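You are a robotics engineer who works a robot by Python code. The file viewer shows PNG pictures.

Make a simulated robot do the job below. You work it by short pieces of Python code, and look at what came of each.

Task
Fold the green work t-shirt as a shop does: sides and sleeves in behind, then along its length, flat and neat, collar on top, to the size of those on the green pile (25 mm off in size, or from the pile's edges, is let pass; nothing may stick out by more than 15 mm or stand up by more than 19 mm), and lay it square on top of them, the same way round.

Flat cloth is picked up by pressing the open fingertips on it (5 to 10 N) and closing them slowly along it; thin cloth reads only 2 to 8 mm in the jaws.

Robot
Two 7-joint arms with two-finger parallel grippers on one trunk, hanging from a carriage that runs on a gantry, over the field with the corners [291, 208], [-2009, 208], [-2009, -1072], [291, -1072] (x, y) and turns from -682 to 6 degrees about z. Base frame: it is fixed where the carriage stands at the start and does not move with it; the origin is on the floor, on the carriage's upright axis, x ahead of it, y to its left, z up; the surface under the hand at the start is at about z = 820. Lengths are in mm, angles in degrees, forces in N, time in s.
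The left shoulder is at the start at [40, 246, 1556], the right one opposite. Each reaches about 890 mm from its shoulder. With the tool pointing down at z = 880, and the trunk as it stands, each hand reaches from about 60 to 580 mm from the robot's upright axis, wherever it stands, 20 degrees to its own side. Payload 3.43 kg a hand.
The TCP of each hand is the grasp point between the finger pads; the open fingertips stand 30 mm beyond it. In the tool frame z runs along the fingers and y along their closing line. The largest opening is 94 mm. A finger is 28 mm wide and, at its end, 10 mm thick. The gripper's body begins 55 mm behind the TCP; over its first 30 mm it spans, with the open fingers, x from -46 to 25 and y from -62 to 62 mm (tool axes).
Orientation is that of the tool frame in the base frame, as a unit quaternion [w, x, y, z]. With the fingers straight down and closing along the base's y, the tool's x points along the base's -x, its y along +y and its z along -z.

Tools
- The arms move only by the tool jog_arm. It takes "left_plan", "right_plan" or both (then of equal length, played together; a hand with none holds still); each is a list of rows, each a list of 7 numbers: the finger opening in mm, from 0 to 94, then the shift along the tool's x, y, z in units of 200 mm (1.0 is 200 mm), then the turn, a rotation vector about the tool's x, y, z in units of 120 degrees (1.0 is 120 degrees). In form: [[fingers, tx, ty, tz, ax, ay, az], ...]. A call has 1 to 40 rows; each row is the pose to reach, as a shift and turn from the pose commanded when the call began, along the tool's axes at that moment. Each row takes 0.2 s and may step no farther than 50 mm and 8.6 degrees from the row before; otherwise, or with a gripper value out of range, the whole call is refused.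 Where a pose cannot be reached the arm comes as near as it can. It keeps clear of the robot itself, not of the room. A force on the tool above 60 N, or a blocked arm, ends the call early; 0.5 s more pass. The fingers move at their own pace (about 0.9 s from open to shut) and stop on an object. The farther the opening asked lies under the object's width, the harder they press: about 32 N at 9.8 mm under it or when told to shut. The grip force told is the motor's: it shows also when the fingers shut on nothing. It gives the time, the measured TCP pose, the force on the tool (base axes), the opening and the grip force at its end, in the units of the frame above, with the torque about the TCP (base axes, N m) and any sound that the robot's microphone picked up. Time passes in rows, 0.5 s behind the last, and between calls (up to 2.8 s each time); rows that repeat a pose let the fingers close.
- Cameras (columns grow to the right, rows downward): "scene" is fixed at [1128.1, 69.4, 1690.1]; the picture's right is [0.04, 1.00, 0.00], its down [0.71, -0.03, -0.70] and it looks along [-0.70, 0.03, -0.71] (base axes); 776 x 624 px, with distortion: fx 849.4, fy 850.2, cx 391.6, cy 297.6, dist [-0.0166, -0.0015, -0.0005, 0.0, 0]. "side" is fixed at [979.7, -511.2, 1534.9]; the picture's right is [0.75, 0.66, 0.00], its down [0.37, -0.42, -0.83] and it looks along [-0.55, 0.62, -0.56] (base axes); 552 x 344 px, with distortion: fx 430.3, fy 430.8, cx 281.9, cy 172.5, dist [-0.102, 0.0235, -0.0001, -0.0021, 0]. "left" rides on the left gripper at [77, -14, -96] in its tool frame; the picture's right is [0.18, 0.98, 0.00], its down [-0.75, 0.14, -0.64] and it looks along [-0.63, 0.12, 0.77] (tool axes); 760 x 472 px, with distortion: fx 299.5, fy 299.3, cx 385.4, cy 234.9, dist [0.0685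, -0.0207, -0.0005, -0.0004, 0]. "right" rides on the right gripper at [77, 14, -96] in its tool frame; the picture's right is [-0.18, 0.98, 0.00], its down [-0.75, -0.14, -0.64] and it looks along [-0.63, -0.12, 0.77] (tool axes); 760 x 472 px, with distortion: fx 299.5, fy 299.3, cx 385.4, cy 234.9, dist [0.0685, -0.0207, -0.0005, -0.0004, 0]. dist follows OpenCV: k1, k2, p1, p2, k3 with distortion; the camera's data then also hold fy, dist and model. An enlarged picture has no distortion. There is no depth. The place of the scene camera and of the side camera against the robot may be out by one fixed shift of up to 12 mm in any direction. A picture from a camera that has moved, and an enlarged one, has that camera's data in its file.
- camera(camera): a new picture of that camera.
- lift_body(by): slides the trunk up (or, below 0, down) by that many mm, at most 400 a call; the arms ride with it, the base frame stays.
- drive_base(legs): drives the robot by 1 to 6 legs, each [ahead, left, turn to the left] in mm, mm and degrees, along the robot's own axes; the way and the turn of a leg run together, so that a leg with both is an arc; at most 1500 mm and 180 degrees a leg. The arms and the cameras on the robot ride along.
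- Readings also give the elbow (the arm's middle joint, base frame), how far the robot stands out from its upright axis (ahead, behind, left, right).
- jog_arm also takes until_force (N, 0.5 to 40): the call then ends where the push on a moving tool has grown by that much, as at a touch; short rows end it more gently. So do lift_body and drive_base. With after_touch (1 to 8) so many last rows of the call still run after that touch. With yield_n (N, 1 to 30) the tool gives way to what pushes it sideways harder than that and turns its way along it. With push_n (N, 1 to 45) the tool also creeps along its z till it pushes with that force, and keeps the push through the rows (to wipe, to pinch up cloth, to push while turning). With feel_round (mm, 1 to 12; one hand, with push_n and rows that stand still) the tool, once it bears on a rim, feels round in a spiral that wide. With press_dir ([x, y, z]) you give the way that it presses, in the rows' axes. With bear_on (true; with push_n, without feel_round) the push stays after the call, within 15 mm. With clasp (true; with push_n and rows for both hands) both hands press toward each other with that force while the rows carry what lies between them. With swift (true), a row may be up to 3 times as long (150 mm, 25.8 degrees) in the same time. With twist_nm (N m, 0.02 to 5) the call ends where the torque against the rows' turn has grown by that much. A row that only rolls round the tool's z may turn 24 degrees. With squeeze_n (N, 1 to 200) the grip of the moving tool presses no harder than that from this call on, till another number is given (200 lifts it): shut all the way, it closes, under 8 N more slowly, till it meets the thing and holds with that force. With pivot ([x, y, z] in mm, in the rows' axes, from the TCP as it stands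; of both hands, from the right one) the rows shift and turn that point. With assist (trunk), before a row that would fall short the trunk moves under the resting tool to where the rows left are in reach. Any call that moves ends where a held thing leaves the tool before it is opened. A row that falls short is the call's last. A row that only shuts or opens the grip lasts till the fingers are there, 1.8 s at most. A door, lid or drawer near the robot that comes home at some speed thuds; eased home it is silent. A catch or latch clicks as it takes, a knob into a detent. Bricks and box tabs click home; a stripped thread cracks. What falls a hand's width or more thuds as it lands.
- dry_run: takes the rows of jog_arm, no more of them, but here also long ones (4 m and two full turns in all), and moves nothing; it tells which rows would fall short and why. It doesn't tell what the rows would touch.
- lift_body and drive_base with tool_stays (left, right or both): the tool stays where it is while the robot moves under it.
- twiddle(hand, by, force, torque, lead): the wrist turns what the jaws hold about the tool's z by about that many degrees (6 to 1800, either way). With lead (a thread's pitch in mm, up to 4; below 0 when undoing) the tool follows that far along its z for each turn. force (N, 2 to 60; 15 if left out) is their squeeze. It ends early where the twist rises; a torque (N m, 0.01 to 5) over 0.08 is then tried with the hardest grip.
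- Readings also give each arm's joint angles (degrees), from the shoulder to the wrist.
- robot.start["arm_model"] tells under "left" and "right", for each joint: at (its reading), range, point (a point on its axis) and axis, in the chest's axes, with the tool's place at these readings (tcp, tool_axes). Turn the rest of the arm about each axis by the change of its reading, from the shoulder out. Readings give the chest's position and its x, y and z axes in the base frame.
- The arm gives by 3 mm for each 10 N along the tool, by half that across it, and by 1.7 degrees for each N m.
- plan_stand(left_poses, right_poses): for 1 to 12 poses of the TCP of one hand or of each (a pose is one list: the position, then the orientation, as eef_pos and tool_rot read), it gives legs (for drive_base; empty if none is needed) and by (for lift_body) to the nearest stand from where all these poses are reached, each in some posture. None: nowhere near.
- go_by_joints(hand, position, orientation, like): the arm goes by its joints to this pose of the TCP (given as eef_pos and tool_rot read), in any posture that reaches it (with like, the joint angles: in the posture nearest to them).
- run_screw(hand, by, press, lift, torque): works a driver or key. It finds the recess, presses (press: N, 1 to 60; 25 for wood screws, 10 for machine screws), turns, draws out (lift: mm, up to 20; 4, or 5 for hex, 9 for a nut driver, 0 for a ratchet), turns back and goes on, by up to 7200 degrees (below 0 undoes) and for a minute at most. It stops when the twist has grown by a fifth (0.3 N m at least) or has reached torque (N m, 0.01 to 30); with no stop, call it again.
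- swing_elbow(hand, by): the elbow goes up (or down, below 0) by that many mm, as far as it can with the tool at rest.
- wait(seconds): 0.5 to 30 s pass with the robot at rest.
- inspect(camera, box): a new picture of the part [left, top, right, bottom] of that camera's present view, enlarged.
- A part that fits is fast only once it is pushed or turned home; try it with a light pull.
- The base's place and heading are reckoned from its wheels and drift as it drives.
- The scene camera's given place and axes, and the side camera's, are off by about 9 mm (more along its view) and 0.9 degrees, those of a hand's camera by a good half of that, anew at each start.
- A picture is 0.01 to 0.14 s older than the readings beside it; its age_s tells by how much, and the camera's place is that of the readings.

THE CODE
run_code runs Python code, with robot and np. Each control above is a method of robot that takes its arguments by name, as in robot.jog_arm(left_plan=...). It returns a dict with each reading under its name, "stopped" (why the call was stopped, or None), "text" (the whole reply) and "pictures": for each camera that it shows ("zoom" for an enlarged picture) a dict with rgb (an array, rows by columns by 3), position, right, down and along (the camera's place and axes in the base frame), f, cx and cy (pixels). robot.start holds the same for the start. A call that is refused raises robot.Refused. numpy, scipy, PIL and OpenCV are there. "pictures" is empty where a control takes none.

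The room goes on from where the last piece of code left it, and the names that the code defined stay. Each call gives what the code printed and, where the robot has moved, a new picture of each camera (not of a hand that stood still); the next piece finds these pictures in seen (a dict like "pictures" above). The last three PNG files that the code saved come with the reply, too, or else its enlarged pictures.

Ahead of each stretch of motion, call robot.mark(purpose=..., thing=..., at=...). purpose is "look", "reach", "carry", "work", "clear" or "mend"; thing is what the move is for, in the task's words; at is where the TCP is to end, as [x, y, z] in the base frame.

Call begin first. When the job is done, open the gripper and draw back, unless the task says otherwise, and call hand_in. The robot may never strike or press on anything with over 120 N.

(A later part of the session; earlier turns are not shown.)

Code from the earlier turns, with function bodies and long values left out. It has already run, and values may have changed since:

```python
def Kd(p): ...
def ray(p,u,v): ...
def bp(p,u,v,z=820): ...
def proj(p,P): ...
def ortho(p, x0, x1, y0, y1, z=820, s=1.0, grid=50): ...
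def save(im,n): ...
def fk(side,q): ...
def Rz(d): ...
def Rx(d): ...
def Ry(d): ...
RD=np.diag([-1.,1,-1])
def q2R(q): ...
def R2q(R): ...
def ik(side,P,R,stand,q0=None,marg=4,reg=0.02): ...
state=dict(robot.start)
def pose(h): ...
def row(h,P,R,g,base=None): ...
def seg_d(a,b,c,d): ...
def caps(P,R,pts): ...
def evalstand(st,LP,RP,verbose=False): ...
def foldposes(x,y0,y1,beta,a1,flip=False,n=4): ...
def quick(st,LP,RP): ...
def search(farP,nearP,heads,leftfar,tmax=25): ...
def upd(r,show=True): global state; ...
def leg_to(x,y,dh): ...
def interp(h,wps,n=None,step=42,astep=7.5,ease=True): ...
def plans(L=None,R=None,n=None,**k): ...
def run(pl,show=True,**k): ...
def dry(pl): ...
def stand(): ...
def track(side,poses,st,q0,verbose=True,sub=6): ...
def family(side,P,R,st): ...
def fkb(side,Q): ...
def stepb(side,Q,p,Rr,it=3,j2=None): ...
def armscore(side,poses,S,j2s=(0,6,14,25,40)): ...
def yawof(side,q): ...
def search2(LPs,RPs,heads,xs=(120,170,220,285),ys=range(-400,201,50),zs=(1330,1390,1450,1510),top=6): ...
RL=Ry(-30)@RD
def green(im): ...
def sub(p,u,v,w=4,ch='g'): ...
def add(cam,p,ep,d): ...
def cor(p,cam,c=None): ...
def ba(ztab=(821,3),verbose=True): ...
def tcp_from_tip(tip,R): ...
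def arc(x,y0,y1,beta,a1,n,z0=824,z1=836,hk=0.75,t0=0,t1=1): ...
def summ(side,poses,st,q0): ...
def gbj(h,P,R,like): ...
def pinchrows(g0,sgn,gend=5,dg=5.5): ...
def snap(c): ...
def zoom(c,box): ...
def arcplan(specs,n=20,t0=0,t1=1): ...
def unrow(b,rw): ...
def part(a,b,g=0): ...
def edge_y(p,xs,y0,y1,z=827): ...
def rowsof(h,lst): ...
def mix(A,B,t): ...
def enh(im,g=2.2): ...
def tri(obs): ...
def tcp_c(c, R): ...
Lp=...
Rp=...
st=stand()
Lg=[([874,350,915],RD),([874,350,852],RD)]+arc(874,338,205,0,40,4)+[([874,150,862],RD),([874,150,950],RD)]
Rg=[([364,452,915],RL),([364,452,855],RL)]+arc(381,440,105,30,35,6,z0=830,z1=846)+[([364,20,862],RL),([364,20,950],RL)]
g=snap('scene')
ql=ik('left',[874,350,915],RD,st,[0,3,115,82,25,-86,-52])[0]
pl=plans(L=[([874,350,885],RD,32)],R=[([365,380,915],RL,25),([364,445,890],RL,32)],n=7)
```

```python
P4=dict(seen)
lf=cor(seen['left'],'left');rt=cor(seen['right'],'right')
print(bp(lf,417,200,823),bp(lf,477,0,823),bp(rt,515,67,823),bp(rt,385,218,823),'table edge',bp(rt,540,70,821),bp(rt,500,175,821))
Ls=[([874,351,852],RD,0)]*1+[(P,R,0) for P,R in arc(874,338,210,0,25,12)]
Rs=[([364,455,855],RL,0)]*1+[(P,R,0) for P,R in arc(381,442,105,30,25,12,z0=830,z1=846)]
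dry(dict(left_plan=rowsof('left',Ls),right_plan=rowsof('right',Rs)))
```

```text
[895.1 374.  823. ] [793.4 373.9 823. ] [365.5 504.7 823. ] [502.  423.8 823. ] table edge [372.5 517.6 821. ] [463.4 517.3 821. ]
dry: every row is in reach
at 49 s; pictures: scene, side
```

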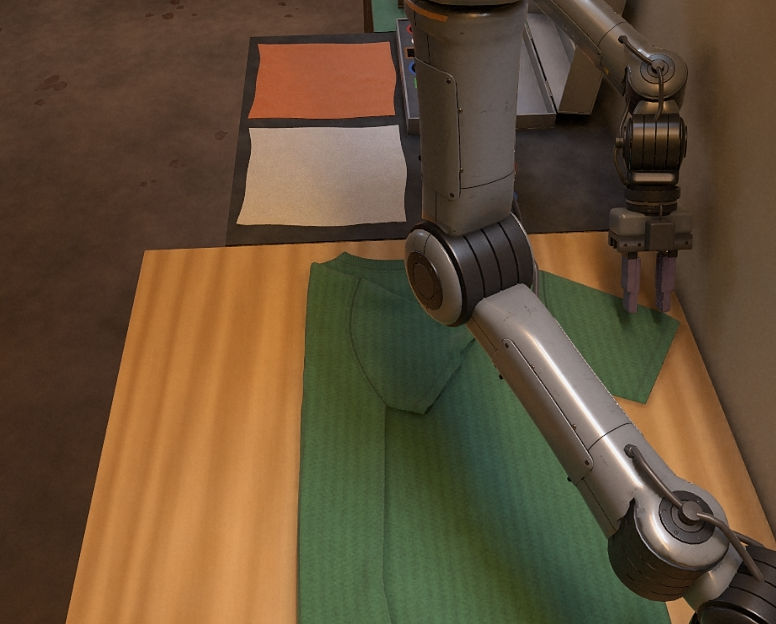

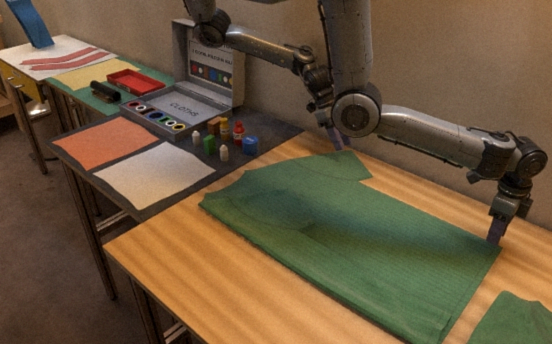

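```python
robot.mark(purpose='reach',thing='green t-shirt second hem corner and sleeve',at=[877,353,852])
pl=plans(L=[([877,353,856],RD,32)],R=[([364,457,858],RL,32)],n=4)
r=run(pl,show=False)
def pinchrows(g0,sgn,pre=5,gend=5,dg=6.5,extra=2):
    gs=list(np.arange(g0-dg,9,-dg))+[0,0,0,0,0];out=[[float(g0),0,0,0,0,0,0]]*pre;prev=g0
    for g in gs:
        gm=max((g+prev)/2,gend);out.append([float(g),0,float(sgn*(g0-gm)*(0.5+extra/(g0-gend))/200),0,0,0,0]);prev=g
    return out
robot.mark(purpose='work',thing='green t-shirt: pinch up the second side',at=[877,338,852])
pr=pinchrows(32,-1)
r=run(dict(left_plan=pr,right_plan=pr),push_n=7)
```

```text
["left joints allow a turn about the tool's z of: [280.0, -280.0]", "right joints allow a turn about the tool's z of: [250.0, -190.0]"]
t 53.1 stopped None base [280.4, 195.3, -89.6] chest [282.0, 195.1, 1491.3]
left [878.7, 340.2, 852.8] [0.003, -0.002, 1.0, 0.004] F [-0.1, 2.1, 6.7] open 5.0 grip 8.1 q [2.6, 5.8, 118.8, 72.9, 21.2, -75.2, -49.6]
right [369.6, 443.5, 855.3] [0.261, -0.002, 0.965, -0.001] F [0.1, 1.5, 9.1] open 1.8 grip 32.0 q [-22.7, 10.1, -112.4, 68.0, 39.1, -28.2, -13.1]
["left joints allow a turn about the tool's z of: [290.0, -280.0]", "right joints allow a turn about the tool's z of: [250.0, -190.0]"]
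at 53 s; pictures: scene, right, left, side
```

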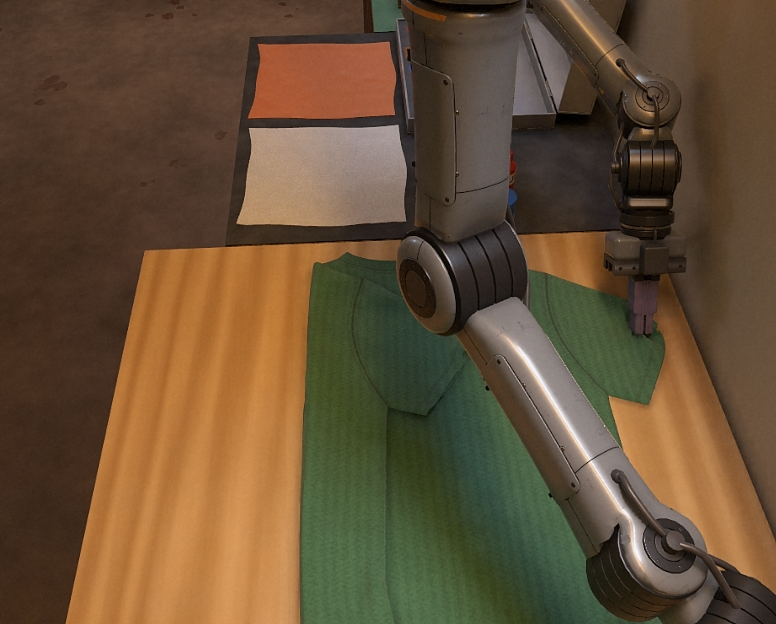

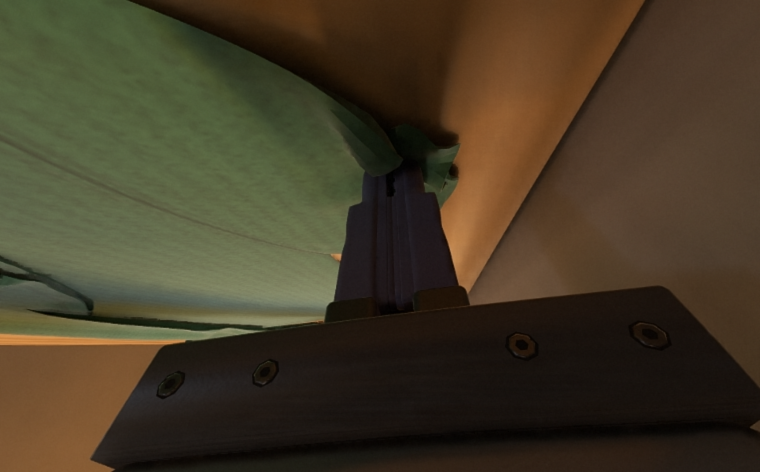

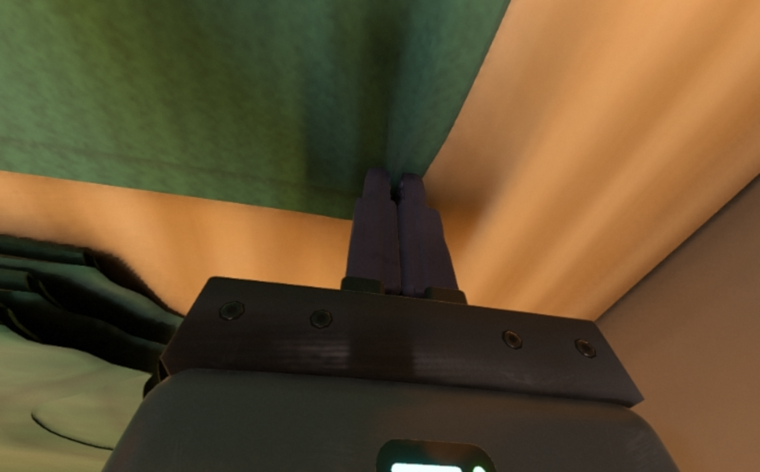

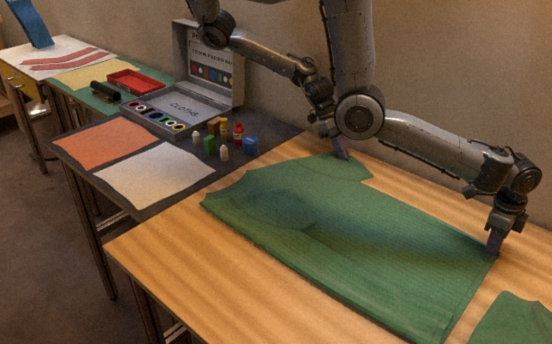

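```python
a=zoom('left',[310,110,480,230]);b=zoom('right',[310,100,480,220]);c=zoom('scene',[590,280,700,410]);d=zoom('side',[460,210,530,280])
save(np.hstack([enh(a['rgb'],1.8),enh(b['rgb'],1.8)]),'a.png');save(enh(c['rgb'],1.6),'b.png');save(enh(d['rgb'],1.6),'c.png')
sc=snap('scene');print(edge_y(sc,[235,300,400,500,600,700,745],-80,60),edge_y(sc,[510,530],440,300,823))
```

```text
{235: -0.5, 300: -4.5, 400: -6.0, 500: -9.0, 600: -10.0, 700: -9.0, 745: -7.5} {510: 374.5, 530: 375.0}
at 53 s; pictures: a.png, b.png, c.png
```

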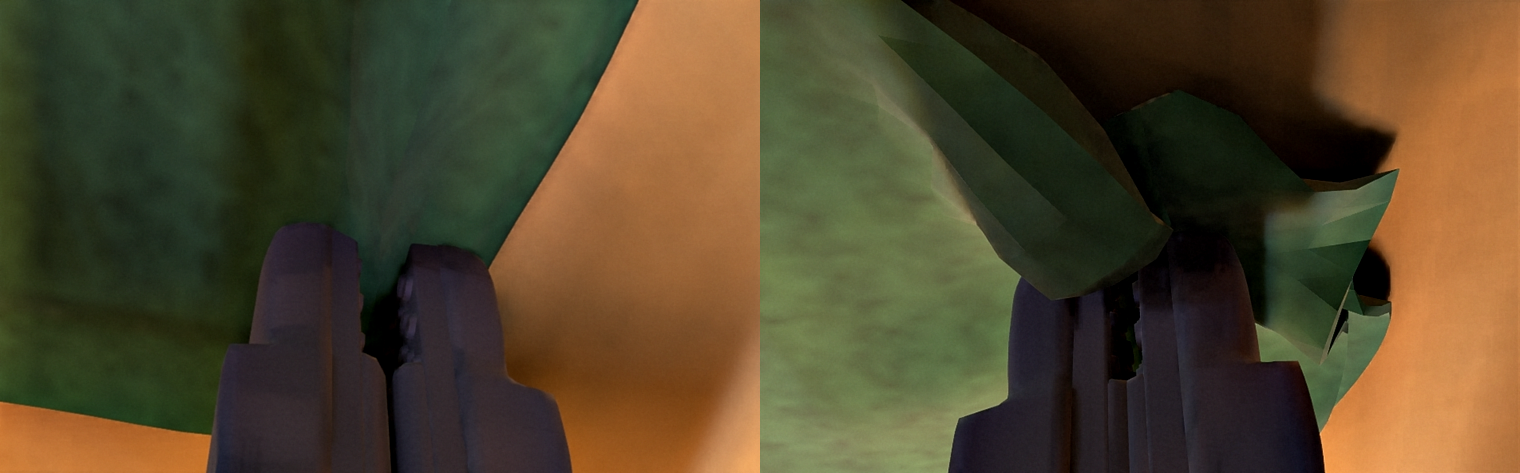

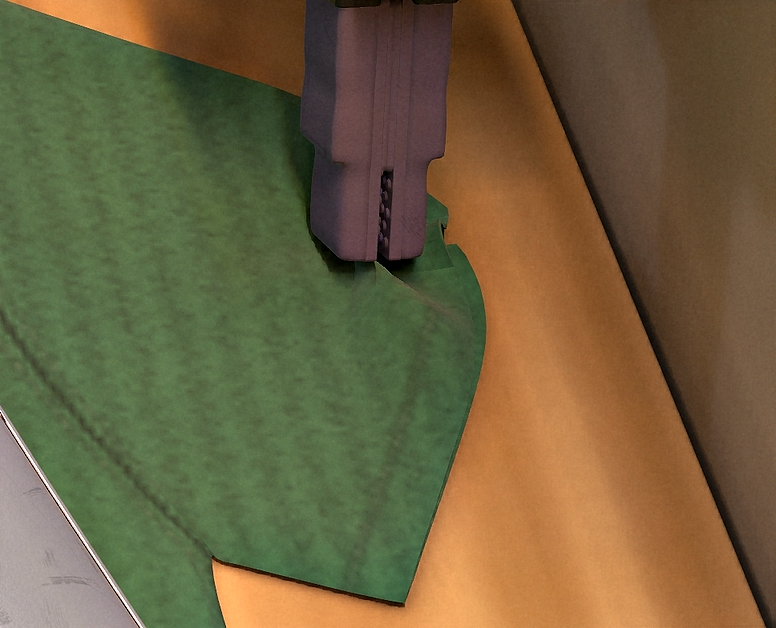

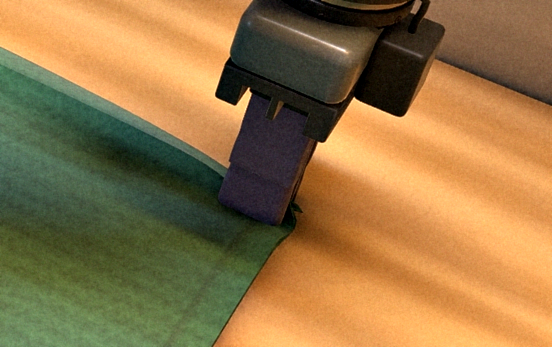

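```python
pl=arcplan({'left':(877,217,838,0,25,0.8),'right':(383,130,843,30,25,0.72)},n=22)
if dry(pl):
    robot.mark(purpose='work',thing='green t-shirt: fold the second side in',at=[877,204,865])
    r=run(pl)
    sc=snap('scene');lf=snap('left')
    print(edge_y(sc,[235,300,400,500,600,700,745],-80,60),edge_y(sc,[235,300,400,500,600,700,745],340,200),edge_y(lf,[800,820,850,870,885],340,200))
```

```text
dry: every row is in reach
t 57.9 stopped None base [280.4, 195.3, -89.6] chest [281.7, 194.5, 1491.7]
left [875.6, 201.8, 861.8] [-0.002, -0.001, 0.977, 0.214] F [0.9, -2.1, -1.6] open 4.3 grip 6.7 q [-11.8, 3.8, 57.2, 73.4, 54.4, -79.3, -21.1]
right [366.5, 117.0, 862.9] [0.251, 0.056, 0.944, 0.206] F [-0.3, 2.3, -0.8] open 1.6 grip 31.8 q [-7.6, 10.9, -52.0, 83.4, -53.7, -42.3, 17.0]
["left joints allow a turn about the tool's z of: [330.0, -280.0]", "right joints allow a turn about the tool's z of: [100.0, -260.0]"]
{235: -0.5, 300: -4.5, 400: -6.5, 500: -9.0, 600: -10.0, 700: -9.0, 745: -7.5} {235: 204.0, 300: 214.0, 400: None, 500: 281.5, 600: 282.5, 700: 283.0, 745: 283.5} {800: 289.0, 820: 287.5, 850: 284.0, 870: 282.5, 885: 282.5}
at 58 s; pictures: scene, right, left, side
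```

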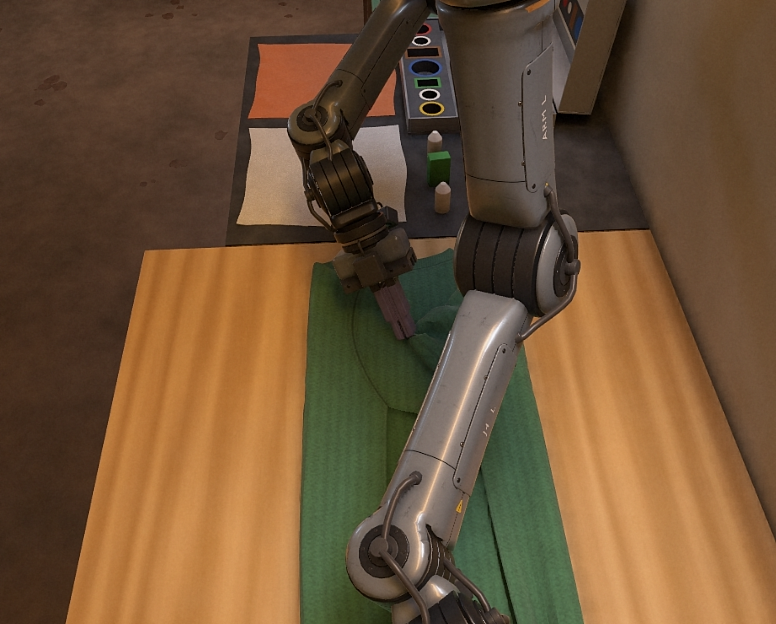

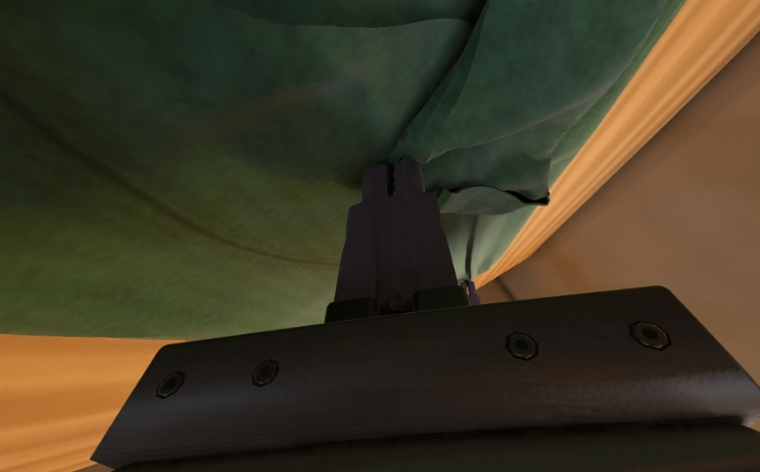

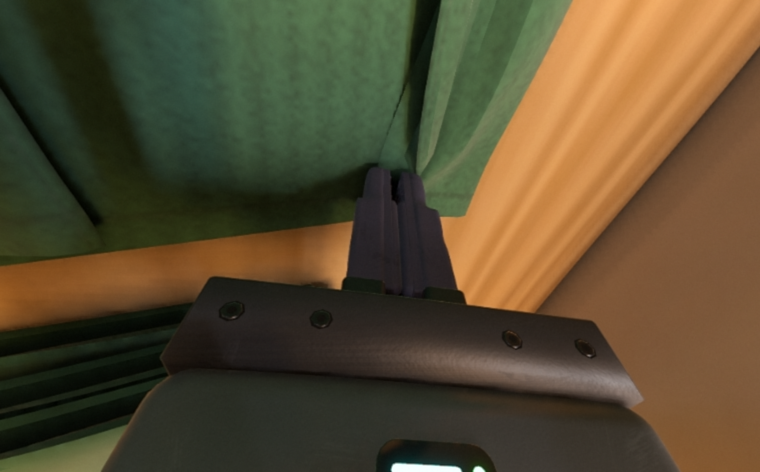

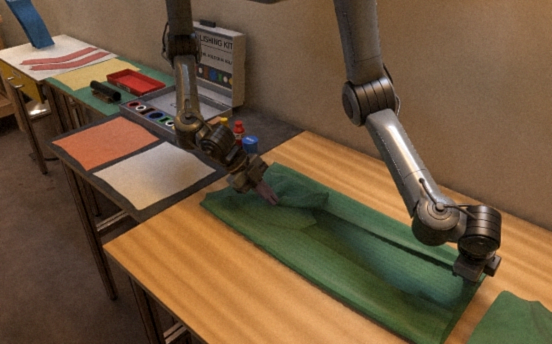

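```python
sd=snap('side');d=zoom('side',[195,145,365,255]);e=zoom('side',[360,220,500,344]);rt=snap('right')
print(edge_y(d,[235,260,300,350,400,450,500],340,200,829),edge_y(sd,[235,300,400,500,600,700],340,200,829),edge_y(rt,[350,400,450,500,600],340,200,829))
save(np.vstack([enh(d['rgb'],1.7),enh(e['rgb'],1.7)]),'c.png')
save(enh(ortho(d,170,560,-40,330,z=830,s=2),1.7),'o1.png')
```

```text
{235: None, 260: 285.0, 300: 288.5, 350: 288.0, 400: 287.0, 450: 287.5, 500: 288.0} {235: None, 300: None, 400: None, 500: None, 600: 286.5, 700: None} {350: 219.0, 400: 303.0, 450: 304.0, 500: None, 600: 304.5}
at 58 s; pictures: c.png, o1.png
```

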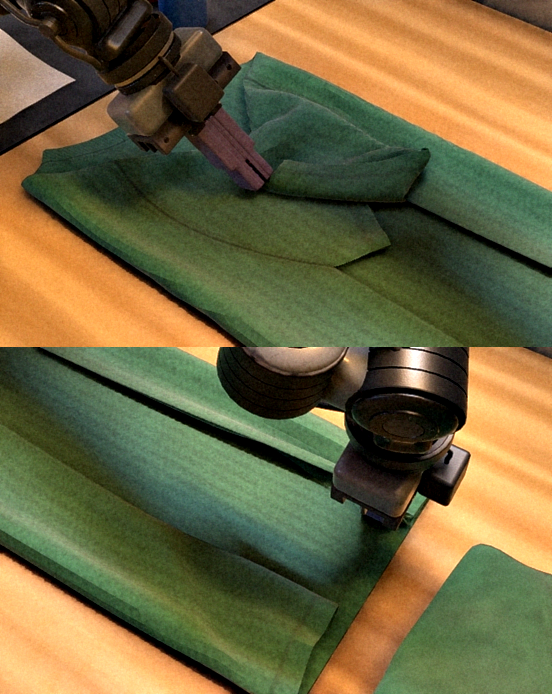

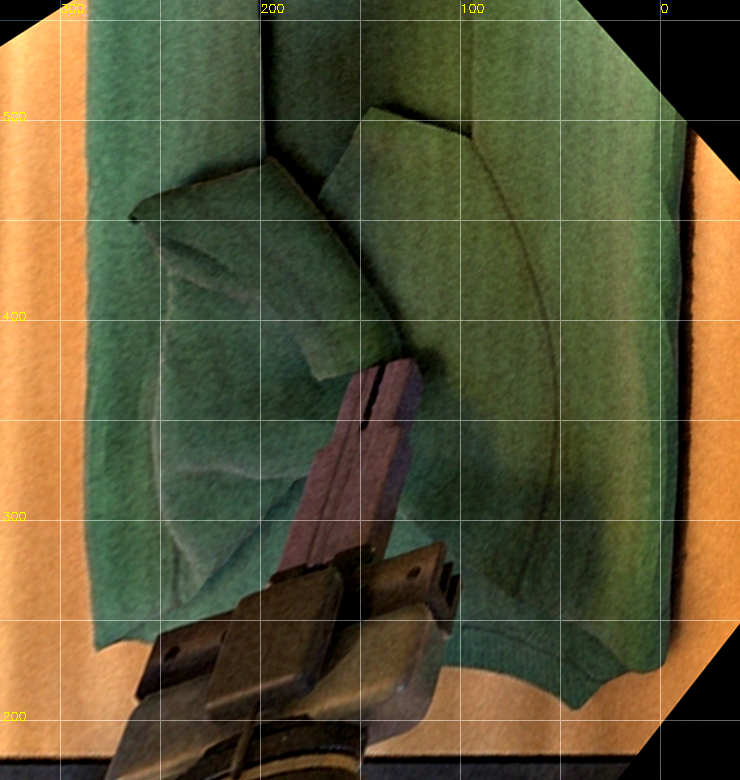

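```python
pL,RLq=pose('left');pR,RRq=pose('right')
Ls=[(pL+[0,-1,0],RLq,0),(pL+[0,-3,0],RLq,0),(pL+[0,-5,0],RLq,0),(pL+[0,-6,0],RLq,0),(pL+[0,-6,0],RLq,20),(pL+[0,-6,0],RLq,20),(pL+[0,-6,0],RLq,20),(pL+[0,-6,0],RLq,20),
    (pL+[0,-16,0],RLq,20),(pL+[0,-30,1],mix(RLq,RD,.1),20),(pL+[0,-44,5],mix(RLq,RD,.25),20),(pL+[0,-52,18],mix(RLq,RD,.5),20),(pL+[0,-44,35],mix(RLq,RD,.75),10),(pL+[-2,-20,45],RD,0)]
Rs=[(pR+[0,-5,1],RRq,0),(pR+[0,-13,2],RRq,0),(pR+[0,-21,2],RRq,0),(pR+[0,-26,2],RRq,0),(pR+[0,-26,2],RRq,20),(pR+[0,-26,2],RRq,20),(pR+[0,-26,2],RRq,20),(pR+[0,-26,2],RRq,20),
    (pR+[0,-36,2],RRq,20),(pR+[0,-50,4],mix(RRq,RL,.1),20),(pR+[0,-64,10],mix(RRq,RL,.25),20),(pR+[0,-70,25],mix(RRq,RL,.5),20),(pR+[0,-55,45],mix(RRq,RL,.75),10),(pR+[0,-25,58],RL,0)]
pl=dict(left_plan=rowsof('left',Ls),right_plan=rowsof('right',Rs))
if dry(pl):
    robot.mark(purpose='clear',thing='green t-shirt',at=[float(v) for v in Ls[-1][0]])
    r=run(pl)
    sc=snap('scene');lf=snap('left');d=zoom('side',[195,145,365,255]);e=zoom('side',[360,220,500,344])
    print(edge_y(sc,[235,300,400,500,600,700,745],-80,60),edge_y(sc,[500,600,700,745],340,200),edge_y(lf,[800,820,850,870,885],340,200),edge_y(d,[260,300,350,400,450,500],340,200,829))
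    save(np.vstack([enh(d['rgb'],1.7),enh(e['rgb'],1.7)]),'c.png')
    save(enh(ortho(d,170,560,-40,330,z=834,s=2),1.7),'o1.png')
```

```text
dry: every row is in reach
t 66.2 stopped None base [280.4, 195.3, -89.6] chest [281.6, 194.4, 1491.7]
left [873.2, 181.2, 906.7] [0.001, 0.004, 1.0, -0.001] F [1.7, -1.6, -0.1] open 0.0 grip 24.6 q [2.7, -5.1, 89.4, 91.5, 36.1, -85.4, -36.2]
right [366.4, 91.2, 921.8] [0.257, 0.0, 0.966, 0.002] F [-0.3, 0.9, 0.0] open 0.0 grip 25.6 q [-7.4, 22.3, -69.2, 105.3, -16.6, -52.2, -2.8]
["left joints allow a turn about the tool's z of: [300.0, -300.0]", "right joints allow a turn about the tool's z of: [120.0, -250.0]"]
{235: -0.5, 300: -4.5, 400: -6.5, 500: -9.0, 600: -10.0, 700: -9.0, 745: -7.5} {500: 275.0, 600: 277.5, 700: None, 745: None} {800: 286.0, 820: 286.0, 850: 283.5, 870: 283.0, 885: 283.5} {260: 273.0, 300: 275.5, 350: 276.0, 400: 276.0, 450: 276.5, 500: 276.5}
at 66 s; pictures: scene, right, left, side, c.png, o1.png
```

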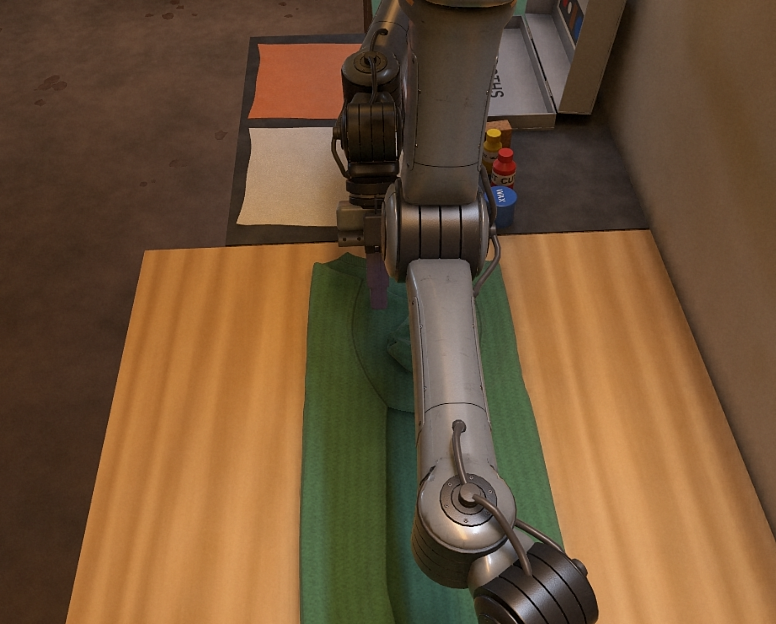

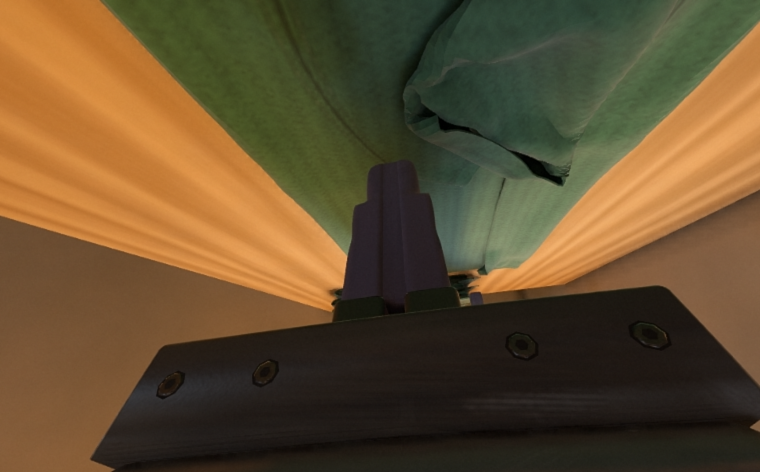

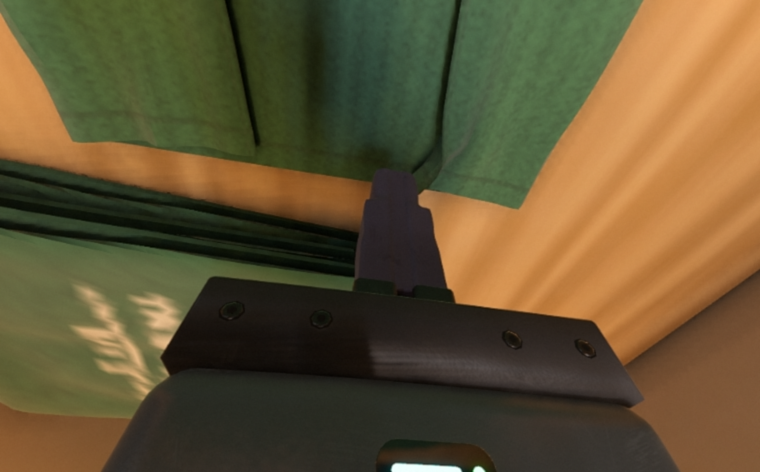

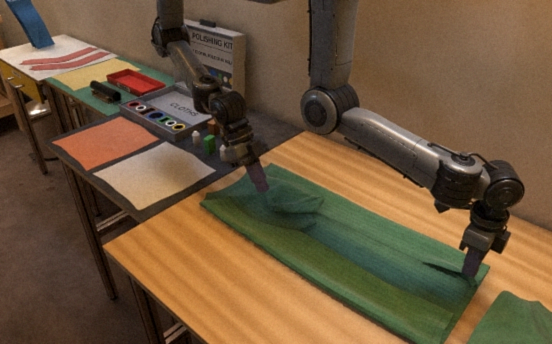

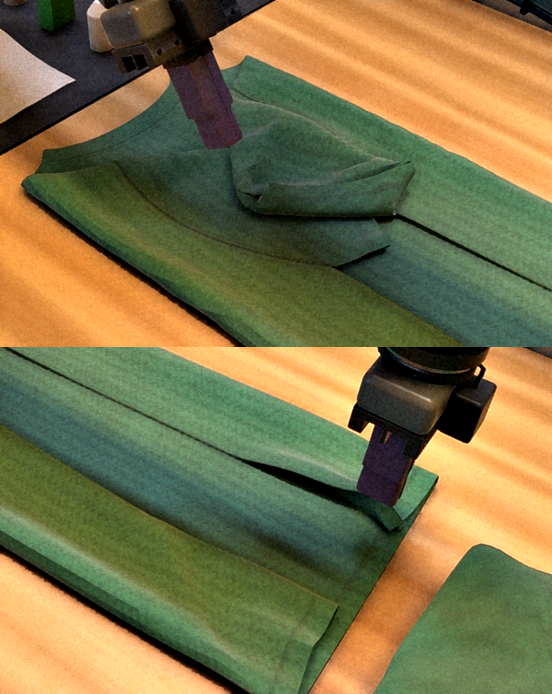

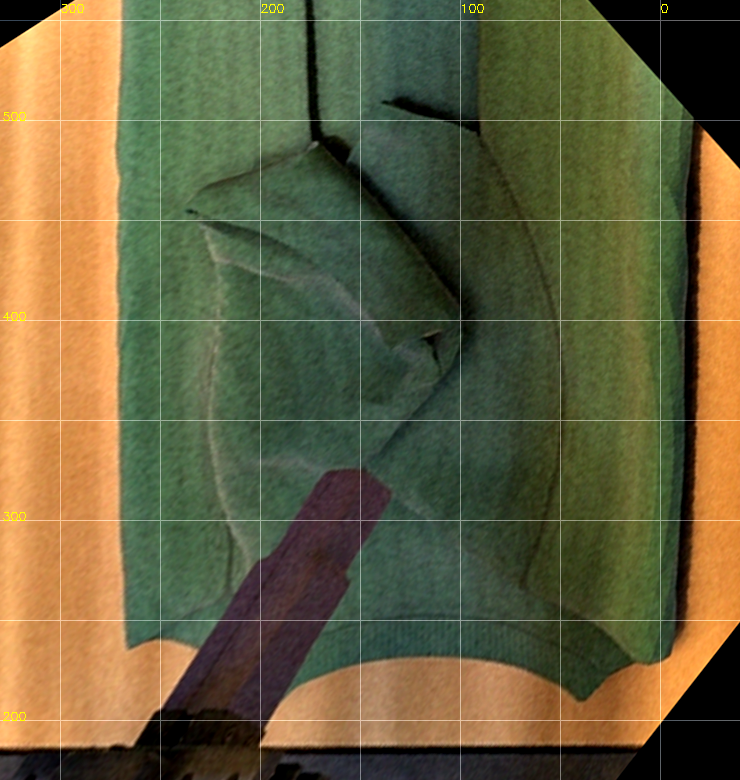

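```python
rt=snap('right');b=zoom('right',[380,0,660,200]);a=zoom('left',[380,90,560,220])
print('cuff corner',tri([(rt,563,184),(d,411,164)]))
print('tip',tri([(rt,440,122),(d,256,196)]))
save(enh(b['rgb'],1.7),'a.png');save(enh(a['rgb'],1.7),'b.png')
save(enh(ortho(rt,300,560,0,300,z=840,s=2.5),1.7),'o1.png')
```

```text
cuff corner (array([478.2, 207. , 861.2]), [array([-1.9, -1. ]), array([ 0.8, -1.6])])
tip (array([398.1, 113.9, 844.8]), [array([-11.6,  -5.5]), array([ 6.7, -5.7])])
at 66 s; pictures: a.png, b.png, o1.png
```

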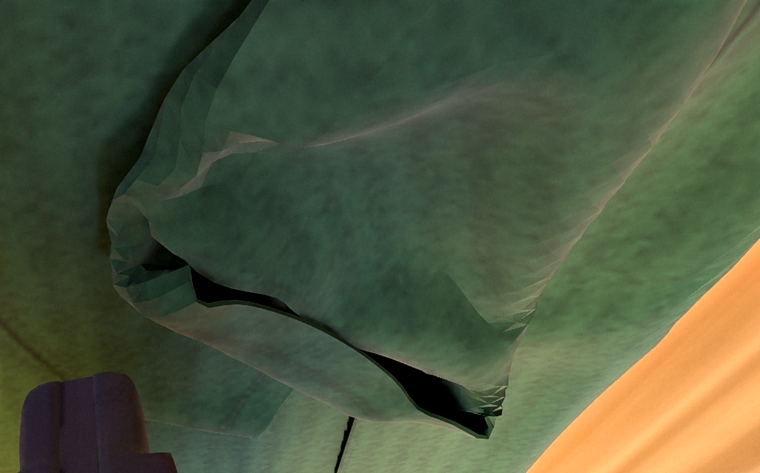

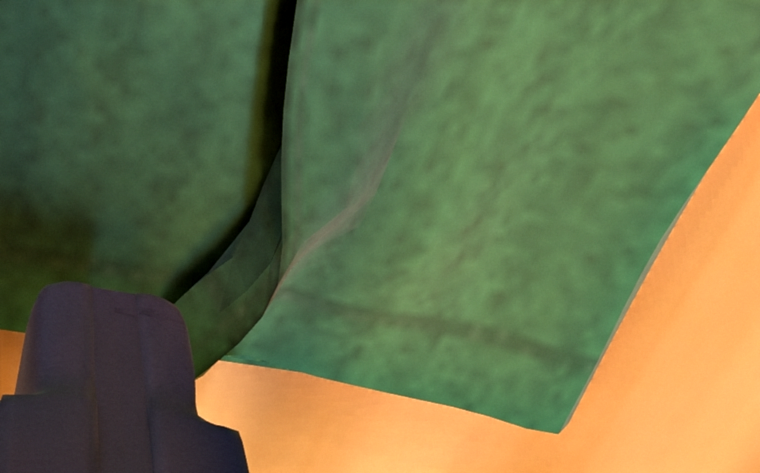

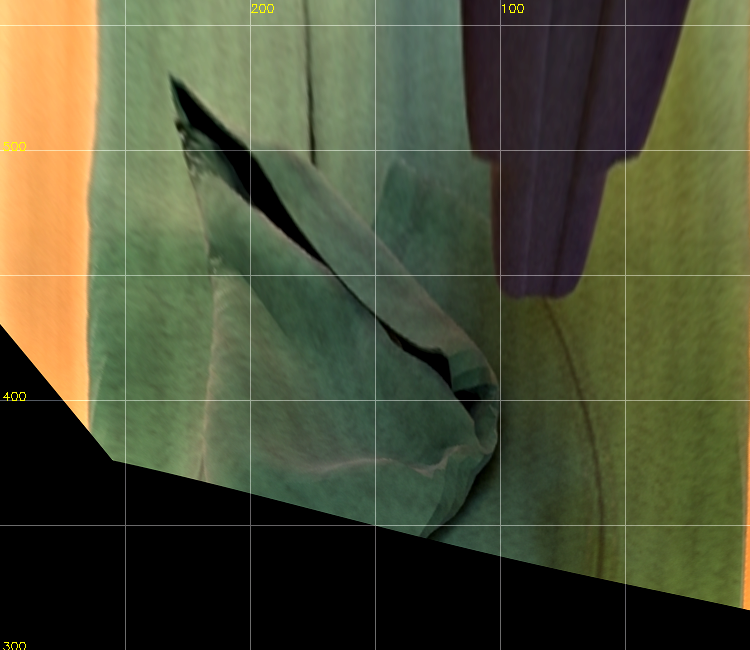

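```python
def line(a,b,n): return [list(np.array(a,float)+(np.array(b,float)-a)*k/n) for k in range(1,n+1)]
Rp=[[380,130,888],[395,170,884],[408,208,872],[418,234,852],[420,238,837]]+line([420,238,834],[500,100,832],11)+[[503,92,842],[495,92,862],[470,105,880]]
Lp=[[873,195,870],[873,212,858],[873,226,846],[873,232,837],[873,232,833]]+line([873,232,832],[873,155,830],11)+[[873,148,838],[873,145,858],[873,142,878]]
pl=dict(left_plan=rowsof('left',[(tcp_c(p,RD),RD,0) for p in Lp]),right_plan=rowsof('right',[(tcp_c(p,RL),RL,0) for p in Rp]))
def look2():
    global sc,lf,d,e,rt
    sc=snap('scene');lf=snap('left');rt=snap('right');d=zoom('side',[195,145,365,255]);e=zoom('side',[360,220,500,344])
    print(edge_y(sc,[235,300,400,500,600,700,745],-80,60),edge_y(sc,[500,600,700,745],340,200),edge_y(lf,[820,850,870,885],-80,60),edge_y(lf,[800,820,850,870,885],340,200),edge_y(d,[260,300,350,400,450,500],340,200,829))
    save(np.vstack([enh(d['rgb'],1.7),enh(e['rgb'],1.7)]),'c.png')
if dry(pl):
    robot.mark(purpose='mend',thing='green t-shirt: smooth the second sleeve and hem corner',at=[873,142,908])
    r=run(pl);look2()
    save(enh(ortho(d,170,560,-40,330,z=834,s=2),1.7),'o1.png')
```

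```text
dry: every row is in reach
t 70.6 stopped None base [280.5, 195.3, -89.6] chest [281.7, 194.5, 1492.1]
left [873.0, 142.5, 907.5] [-0.002, -0.001, 1.0, 0.001] F [-0.3, -0.6, -2.5] open 0.0 grip 24.8 q [2.4, -4.5, 81.8, 90.6, 43.3, -85.5, -35.3]
right [466.1, 105.2, 911.5] [0.258, 0.0, 0.966, 0.002] F [-0.8, 1.7, 0.4] open 0.0 grip 25.3 q [-6.2, 6.7, -74.6, 90.7, -6.6, -53.6, -9.7]
["left joints allow a turn about the tool's z of: [320.0, -300.0]", "right joints allow a turn about the tool's z of: [80.0, -270.0]"]
{235: -0.5, 300: -4.5, 400: -6.5, 500: -9.0, 600: -9.5, 700: -9.0, 745: -7.5} {500: 275.0, 600: 277.5, 700: 279.5, 745: 281.0} {820: 26.0, 850: None, 870: -4.5, 885: -4.0} {800: 285.5, 820: 285.0, 850: 282.0, 870: 282.0, 885: 282.5} {260: 203.0, 300: None, 350: 267.5, 400: 271.5, 450: 275.5, 500: 276.0}
at 71 s; pictures: scene, right, left, side, c.png, o1.png
```

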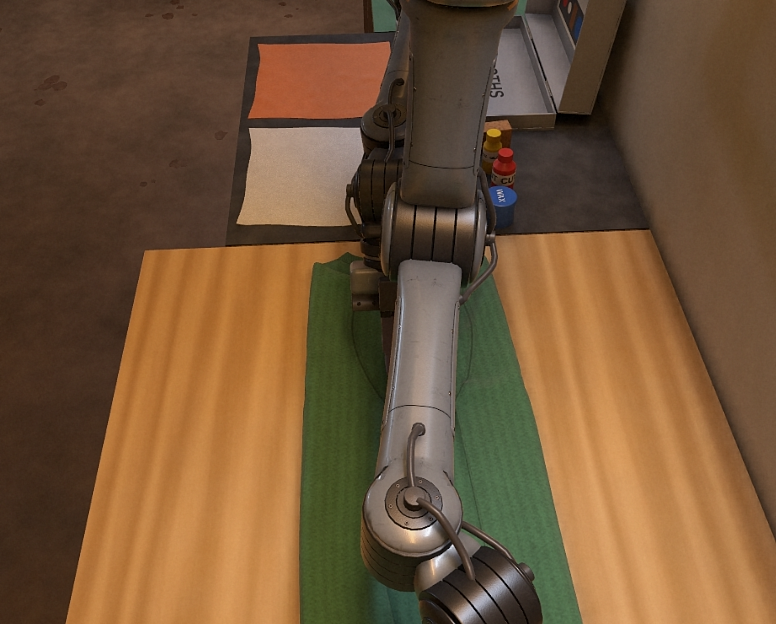

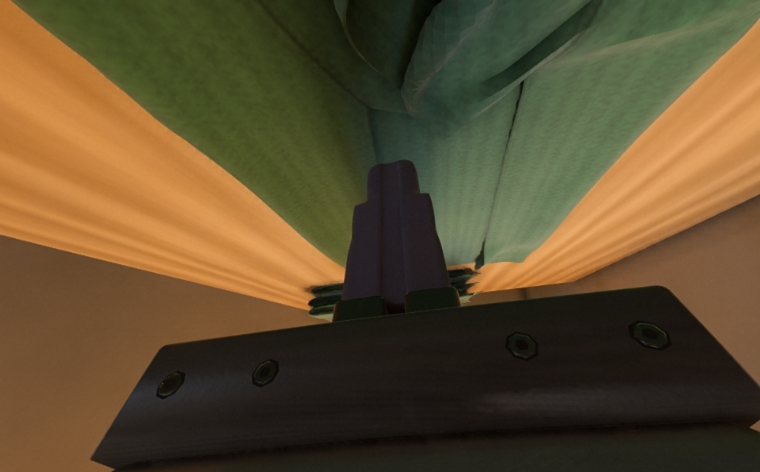

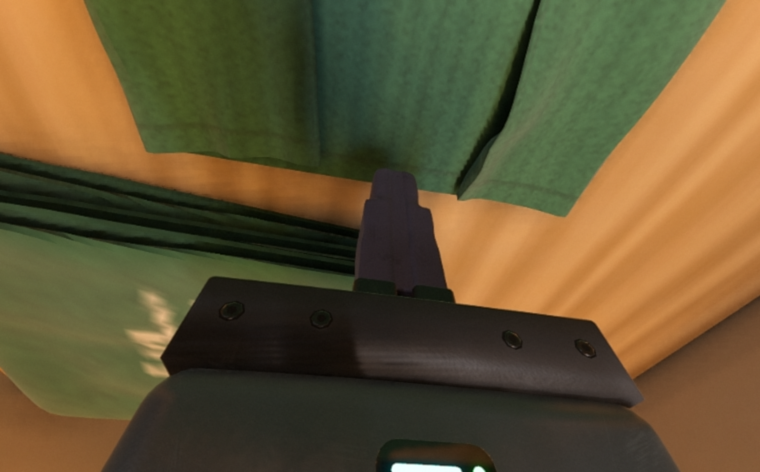

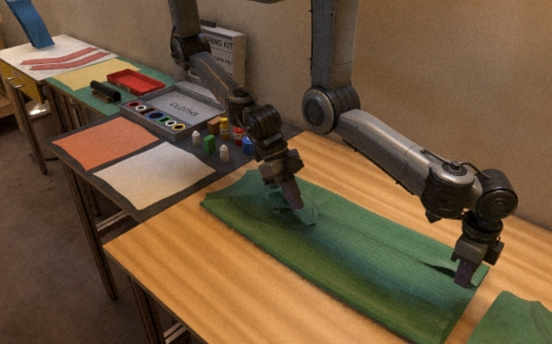

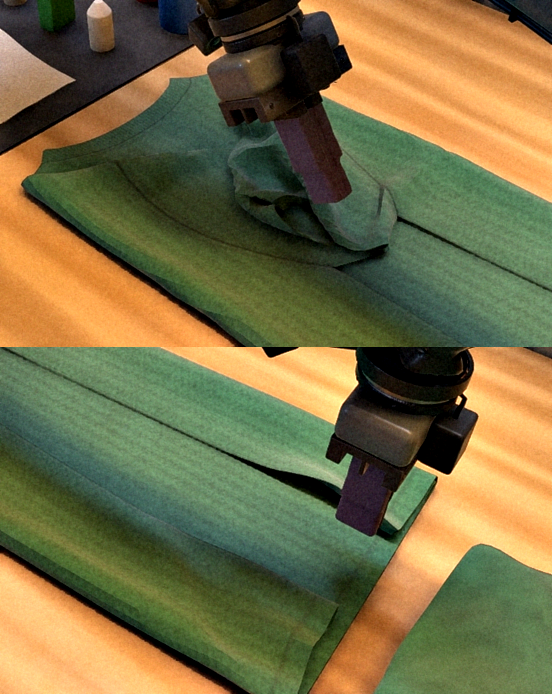

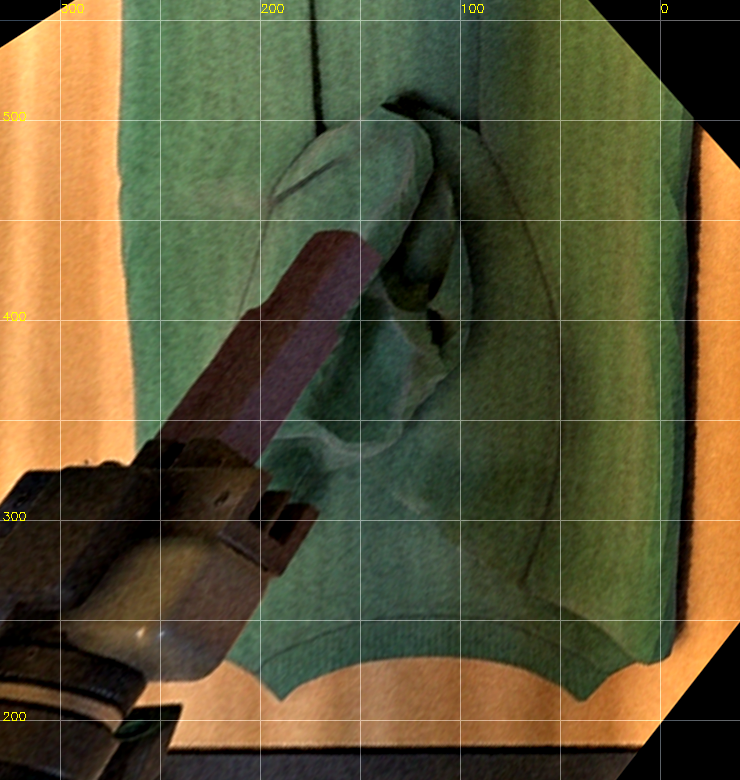

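```python
pl=plans(L=[([850,-90,930],RD,30)],R=[([340,130,965],RL,50)])
if dry(pl):
    robot.mark(purpose='mend',thing='green t-shirt: see the bunched sleeve',at=[340,130,965])
    r=run(pl)
    a=zoom('scene',[340,240,540,440]);b=zoom('right',[270,0,590,200]);d=zoom('side',[215,150,345,240])
    save(enh(a['rgb'],1.7),'a.png');save(enh(b['rgb'],1.7),'b.png');save(enh(d['rgb'],1.7),'c.png')
```

```text
dry: every row is in reach
t 73.4 stopped None base [280.4, 195.3, -89.6] chest [281.5, 194.5, 1492.1]
left [849.5, -89.8, 930.0] [-0.001, -0.002, 1.0, -0.001] F [1.7, 0.4, -0.9] open 29.9 grip 0.0 q [7.5, 4.1, 44.8, 80.5, 59.1, -87.4, -14.2]
right [339.6, 130.6, 964.5] [0.261, 0.0, 0.965, -0.001] F [0.3, 1.0, -0.1] open 49.9 grip 0.1 q [-12.0, 29.4, -72.9, 117.0, -7.4, -56.1, -8.1]
["left joints allow a turn about the tool's z of: [340.0, -280.0]", "right joints allow a turn about the tool's z of: [160.0, -250.0]"]
at 73 s; pictures: scene, right, left, side, a.png, b.png, c.png
```

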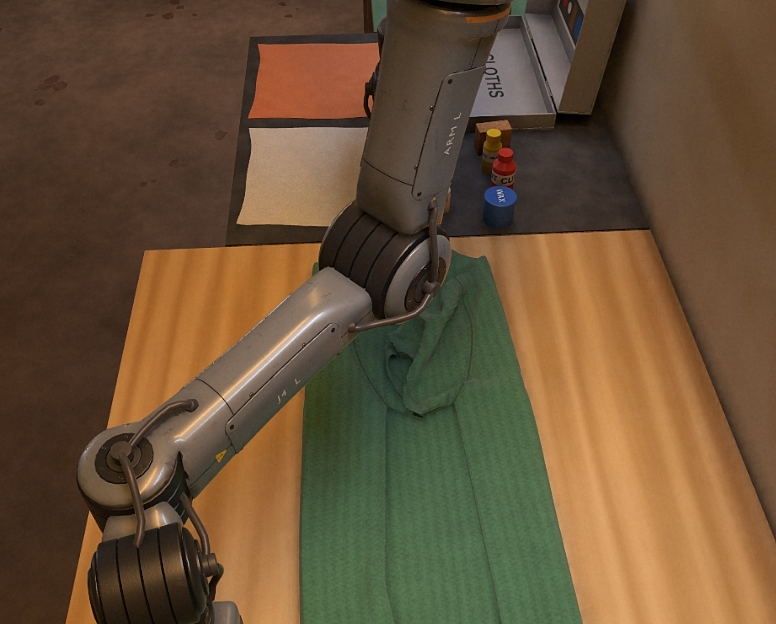

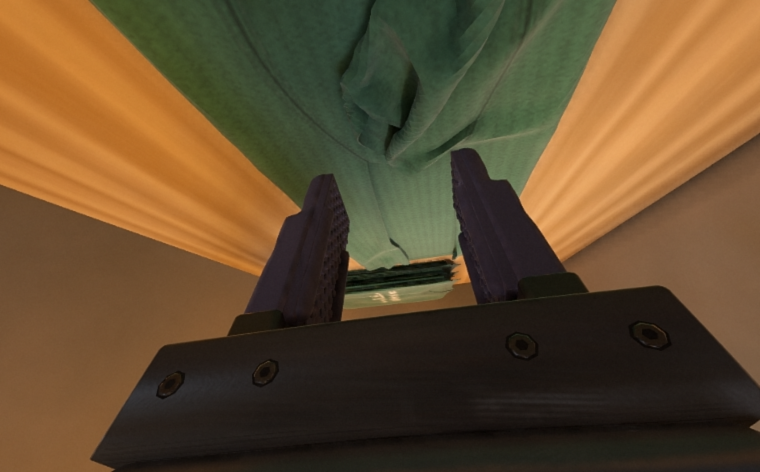

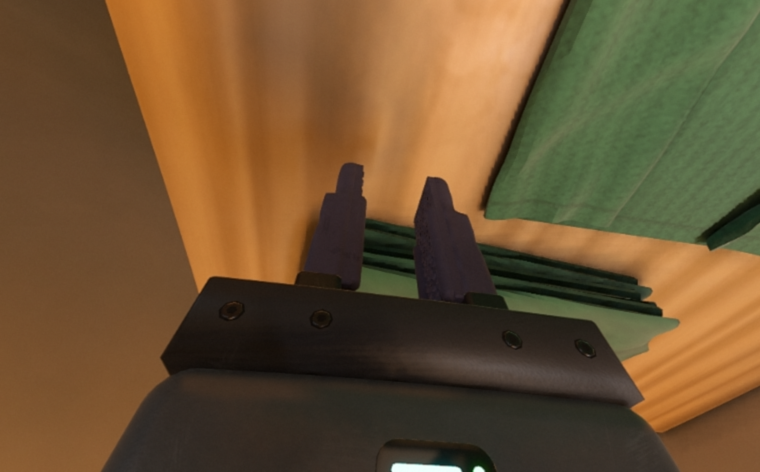

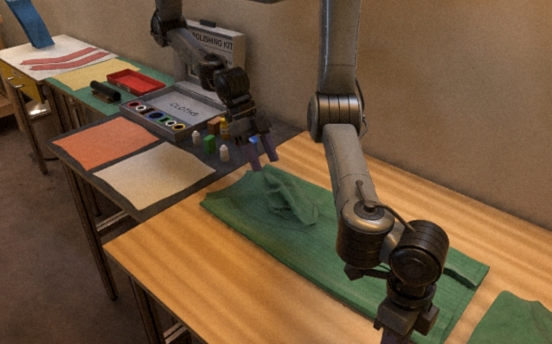

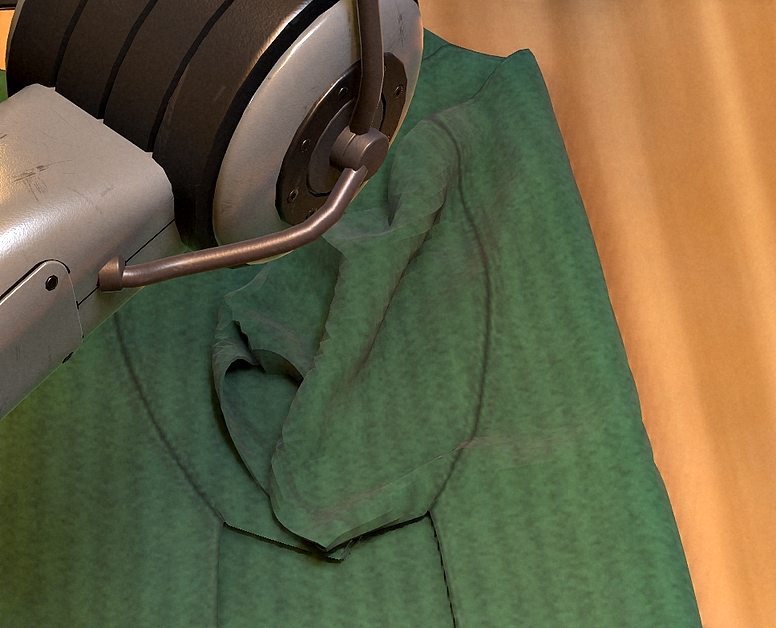

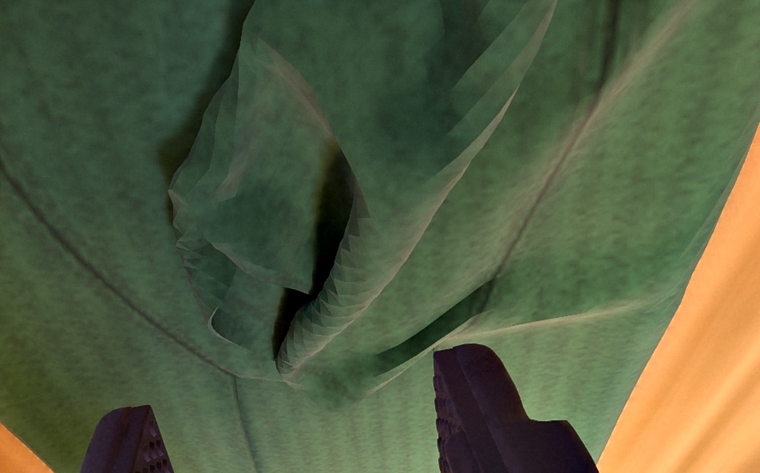

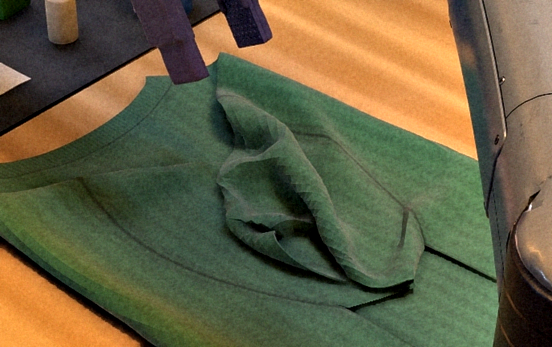

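```python
print('tip',tri([(a,237,322),(b,213,243),(d,243,222)]))
print('tip ab',tri([(a,237,322),(b,213,243)]))
print('cuffpt',tri([(a,303,380),(b,310,292)]),tri([(a,255,350),(b,255,275)]))
print('bend',tri([(a,225,295),(b,170,190)]))
print('ridge',tri([(a,322,232),(d,237,150)]))
sc=snap('scene');print(edge_y(sc,[235,260,300,350,400,450,500,600],340,200,829))
save(enh(ortho(a,200,540,20,300,z=842,s=2.6),1.7),'o1.png');save(enh(ortho(b,200,540,20,300,z=842,s=2.6),1.7),'o2.png');save(enh(ortho(d,200,540,20,300,z=842,s=2.6),1.7),'o3.png')
```

```text
tip (array([395.5, 105.6, 843.7]), [array([-1.2, -0.5]), array([-11.9,  -6.5]), array([ 5.7, -2.7])])
tip ab (array([397.3, 107.3, 845.2]), [array([3.1, 0.1]), array([-4.5,  0.7])])
cuffpt (array([428.4, 132.6, 843.5]), [array([ 2.8, -0.2]), array([-3.7,  0.5])]) (array([413.3, 115.3, 845.5]), [array([6.5, 0.1]), array([-8.7,  1.3])])
bend (array([378.9, 101.7, 842.1]), [array([-0.6, -0.2]), array([ 0.6, -0.1])])
ridge (array([351.2, 144.5, 854.2]), [array([-0.7, -8.7]), array([3. , 4.4])])
{235: 254.5, 260: 256.5, 300: 259.5, 350: 264.0, 400: 267.0, 450: 269.5, 500: 274.5, 600: 276.5}
at 73 s; pictures: o1.png, o2.png, o3.png
```

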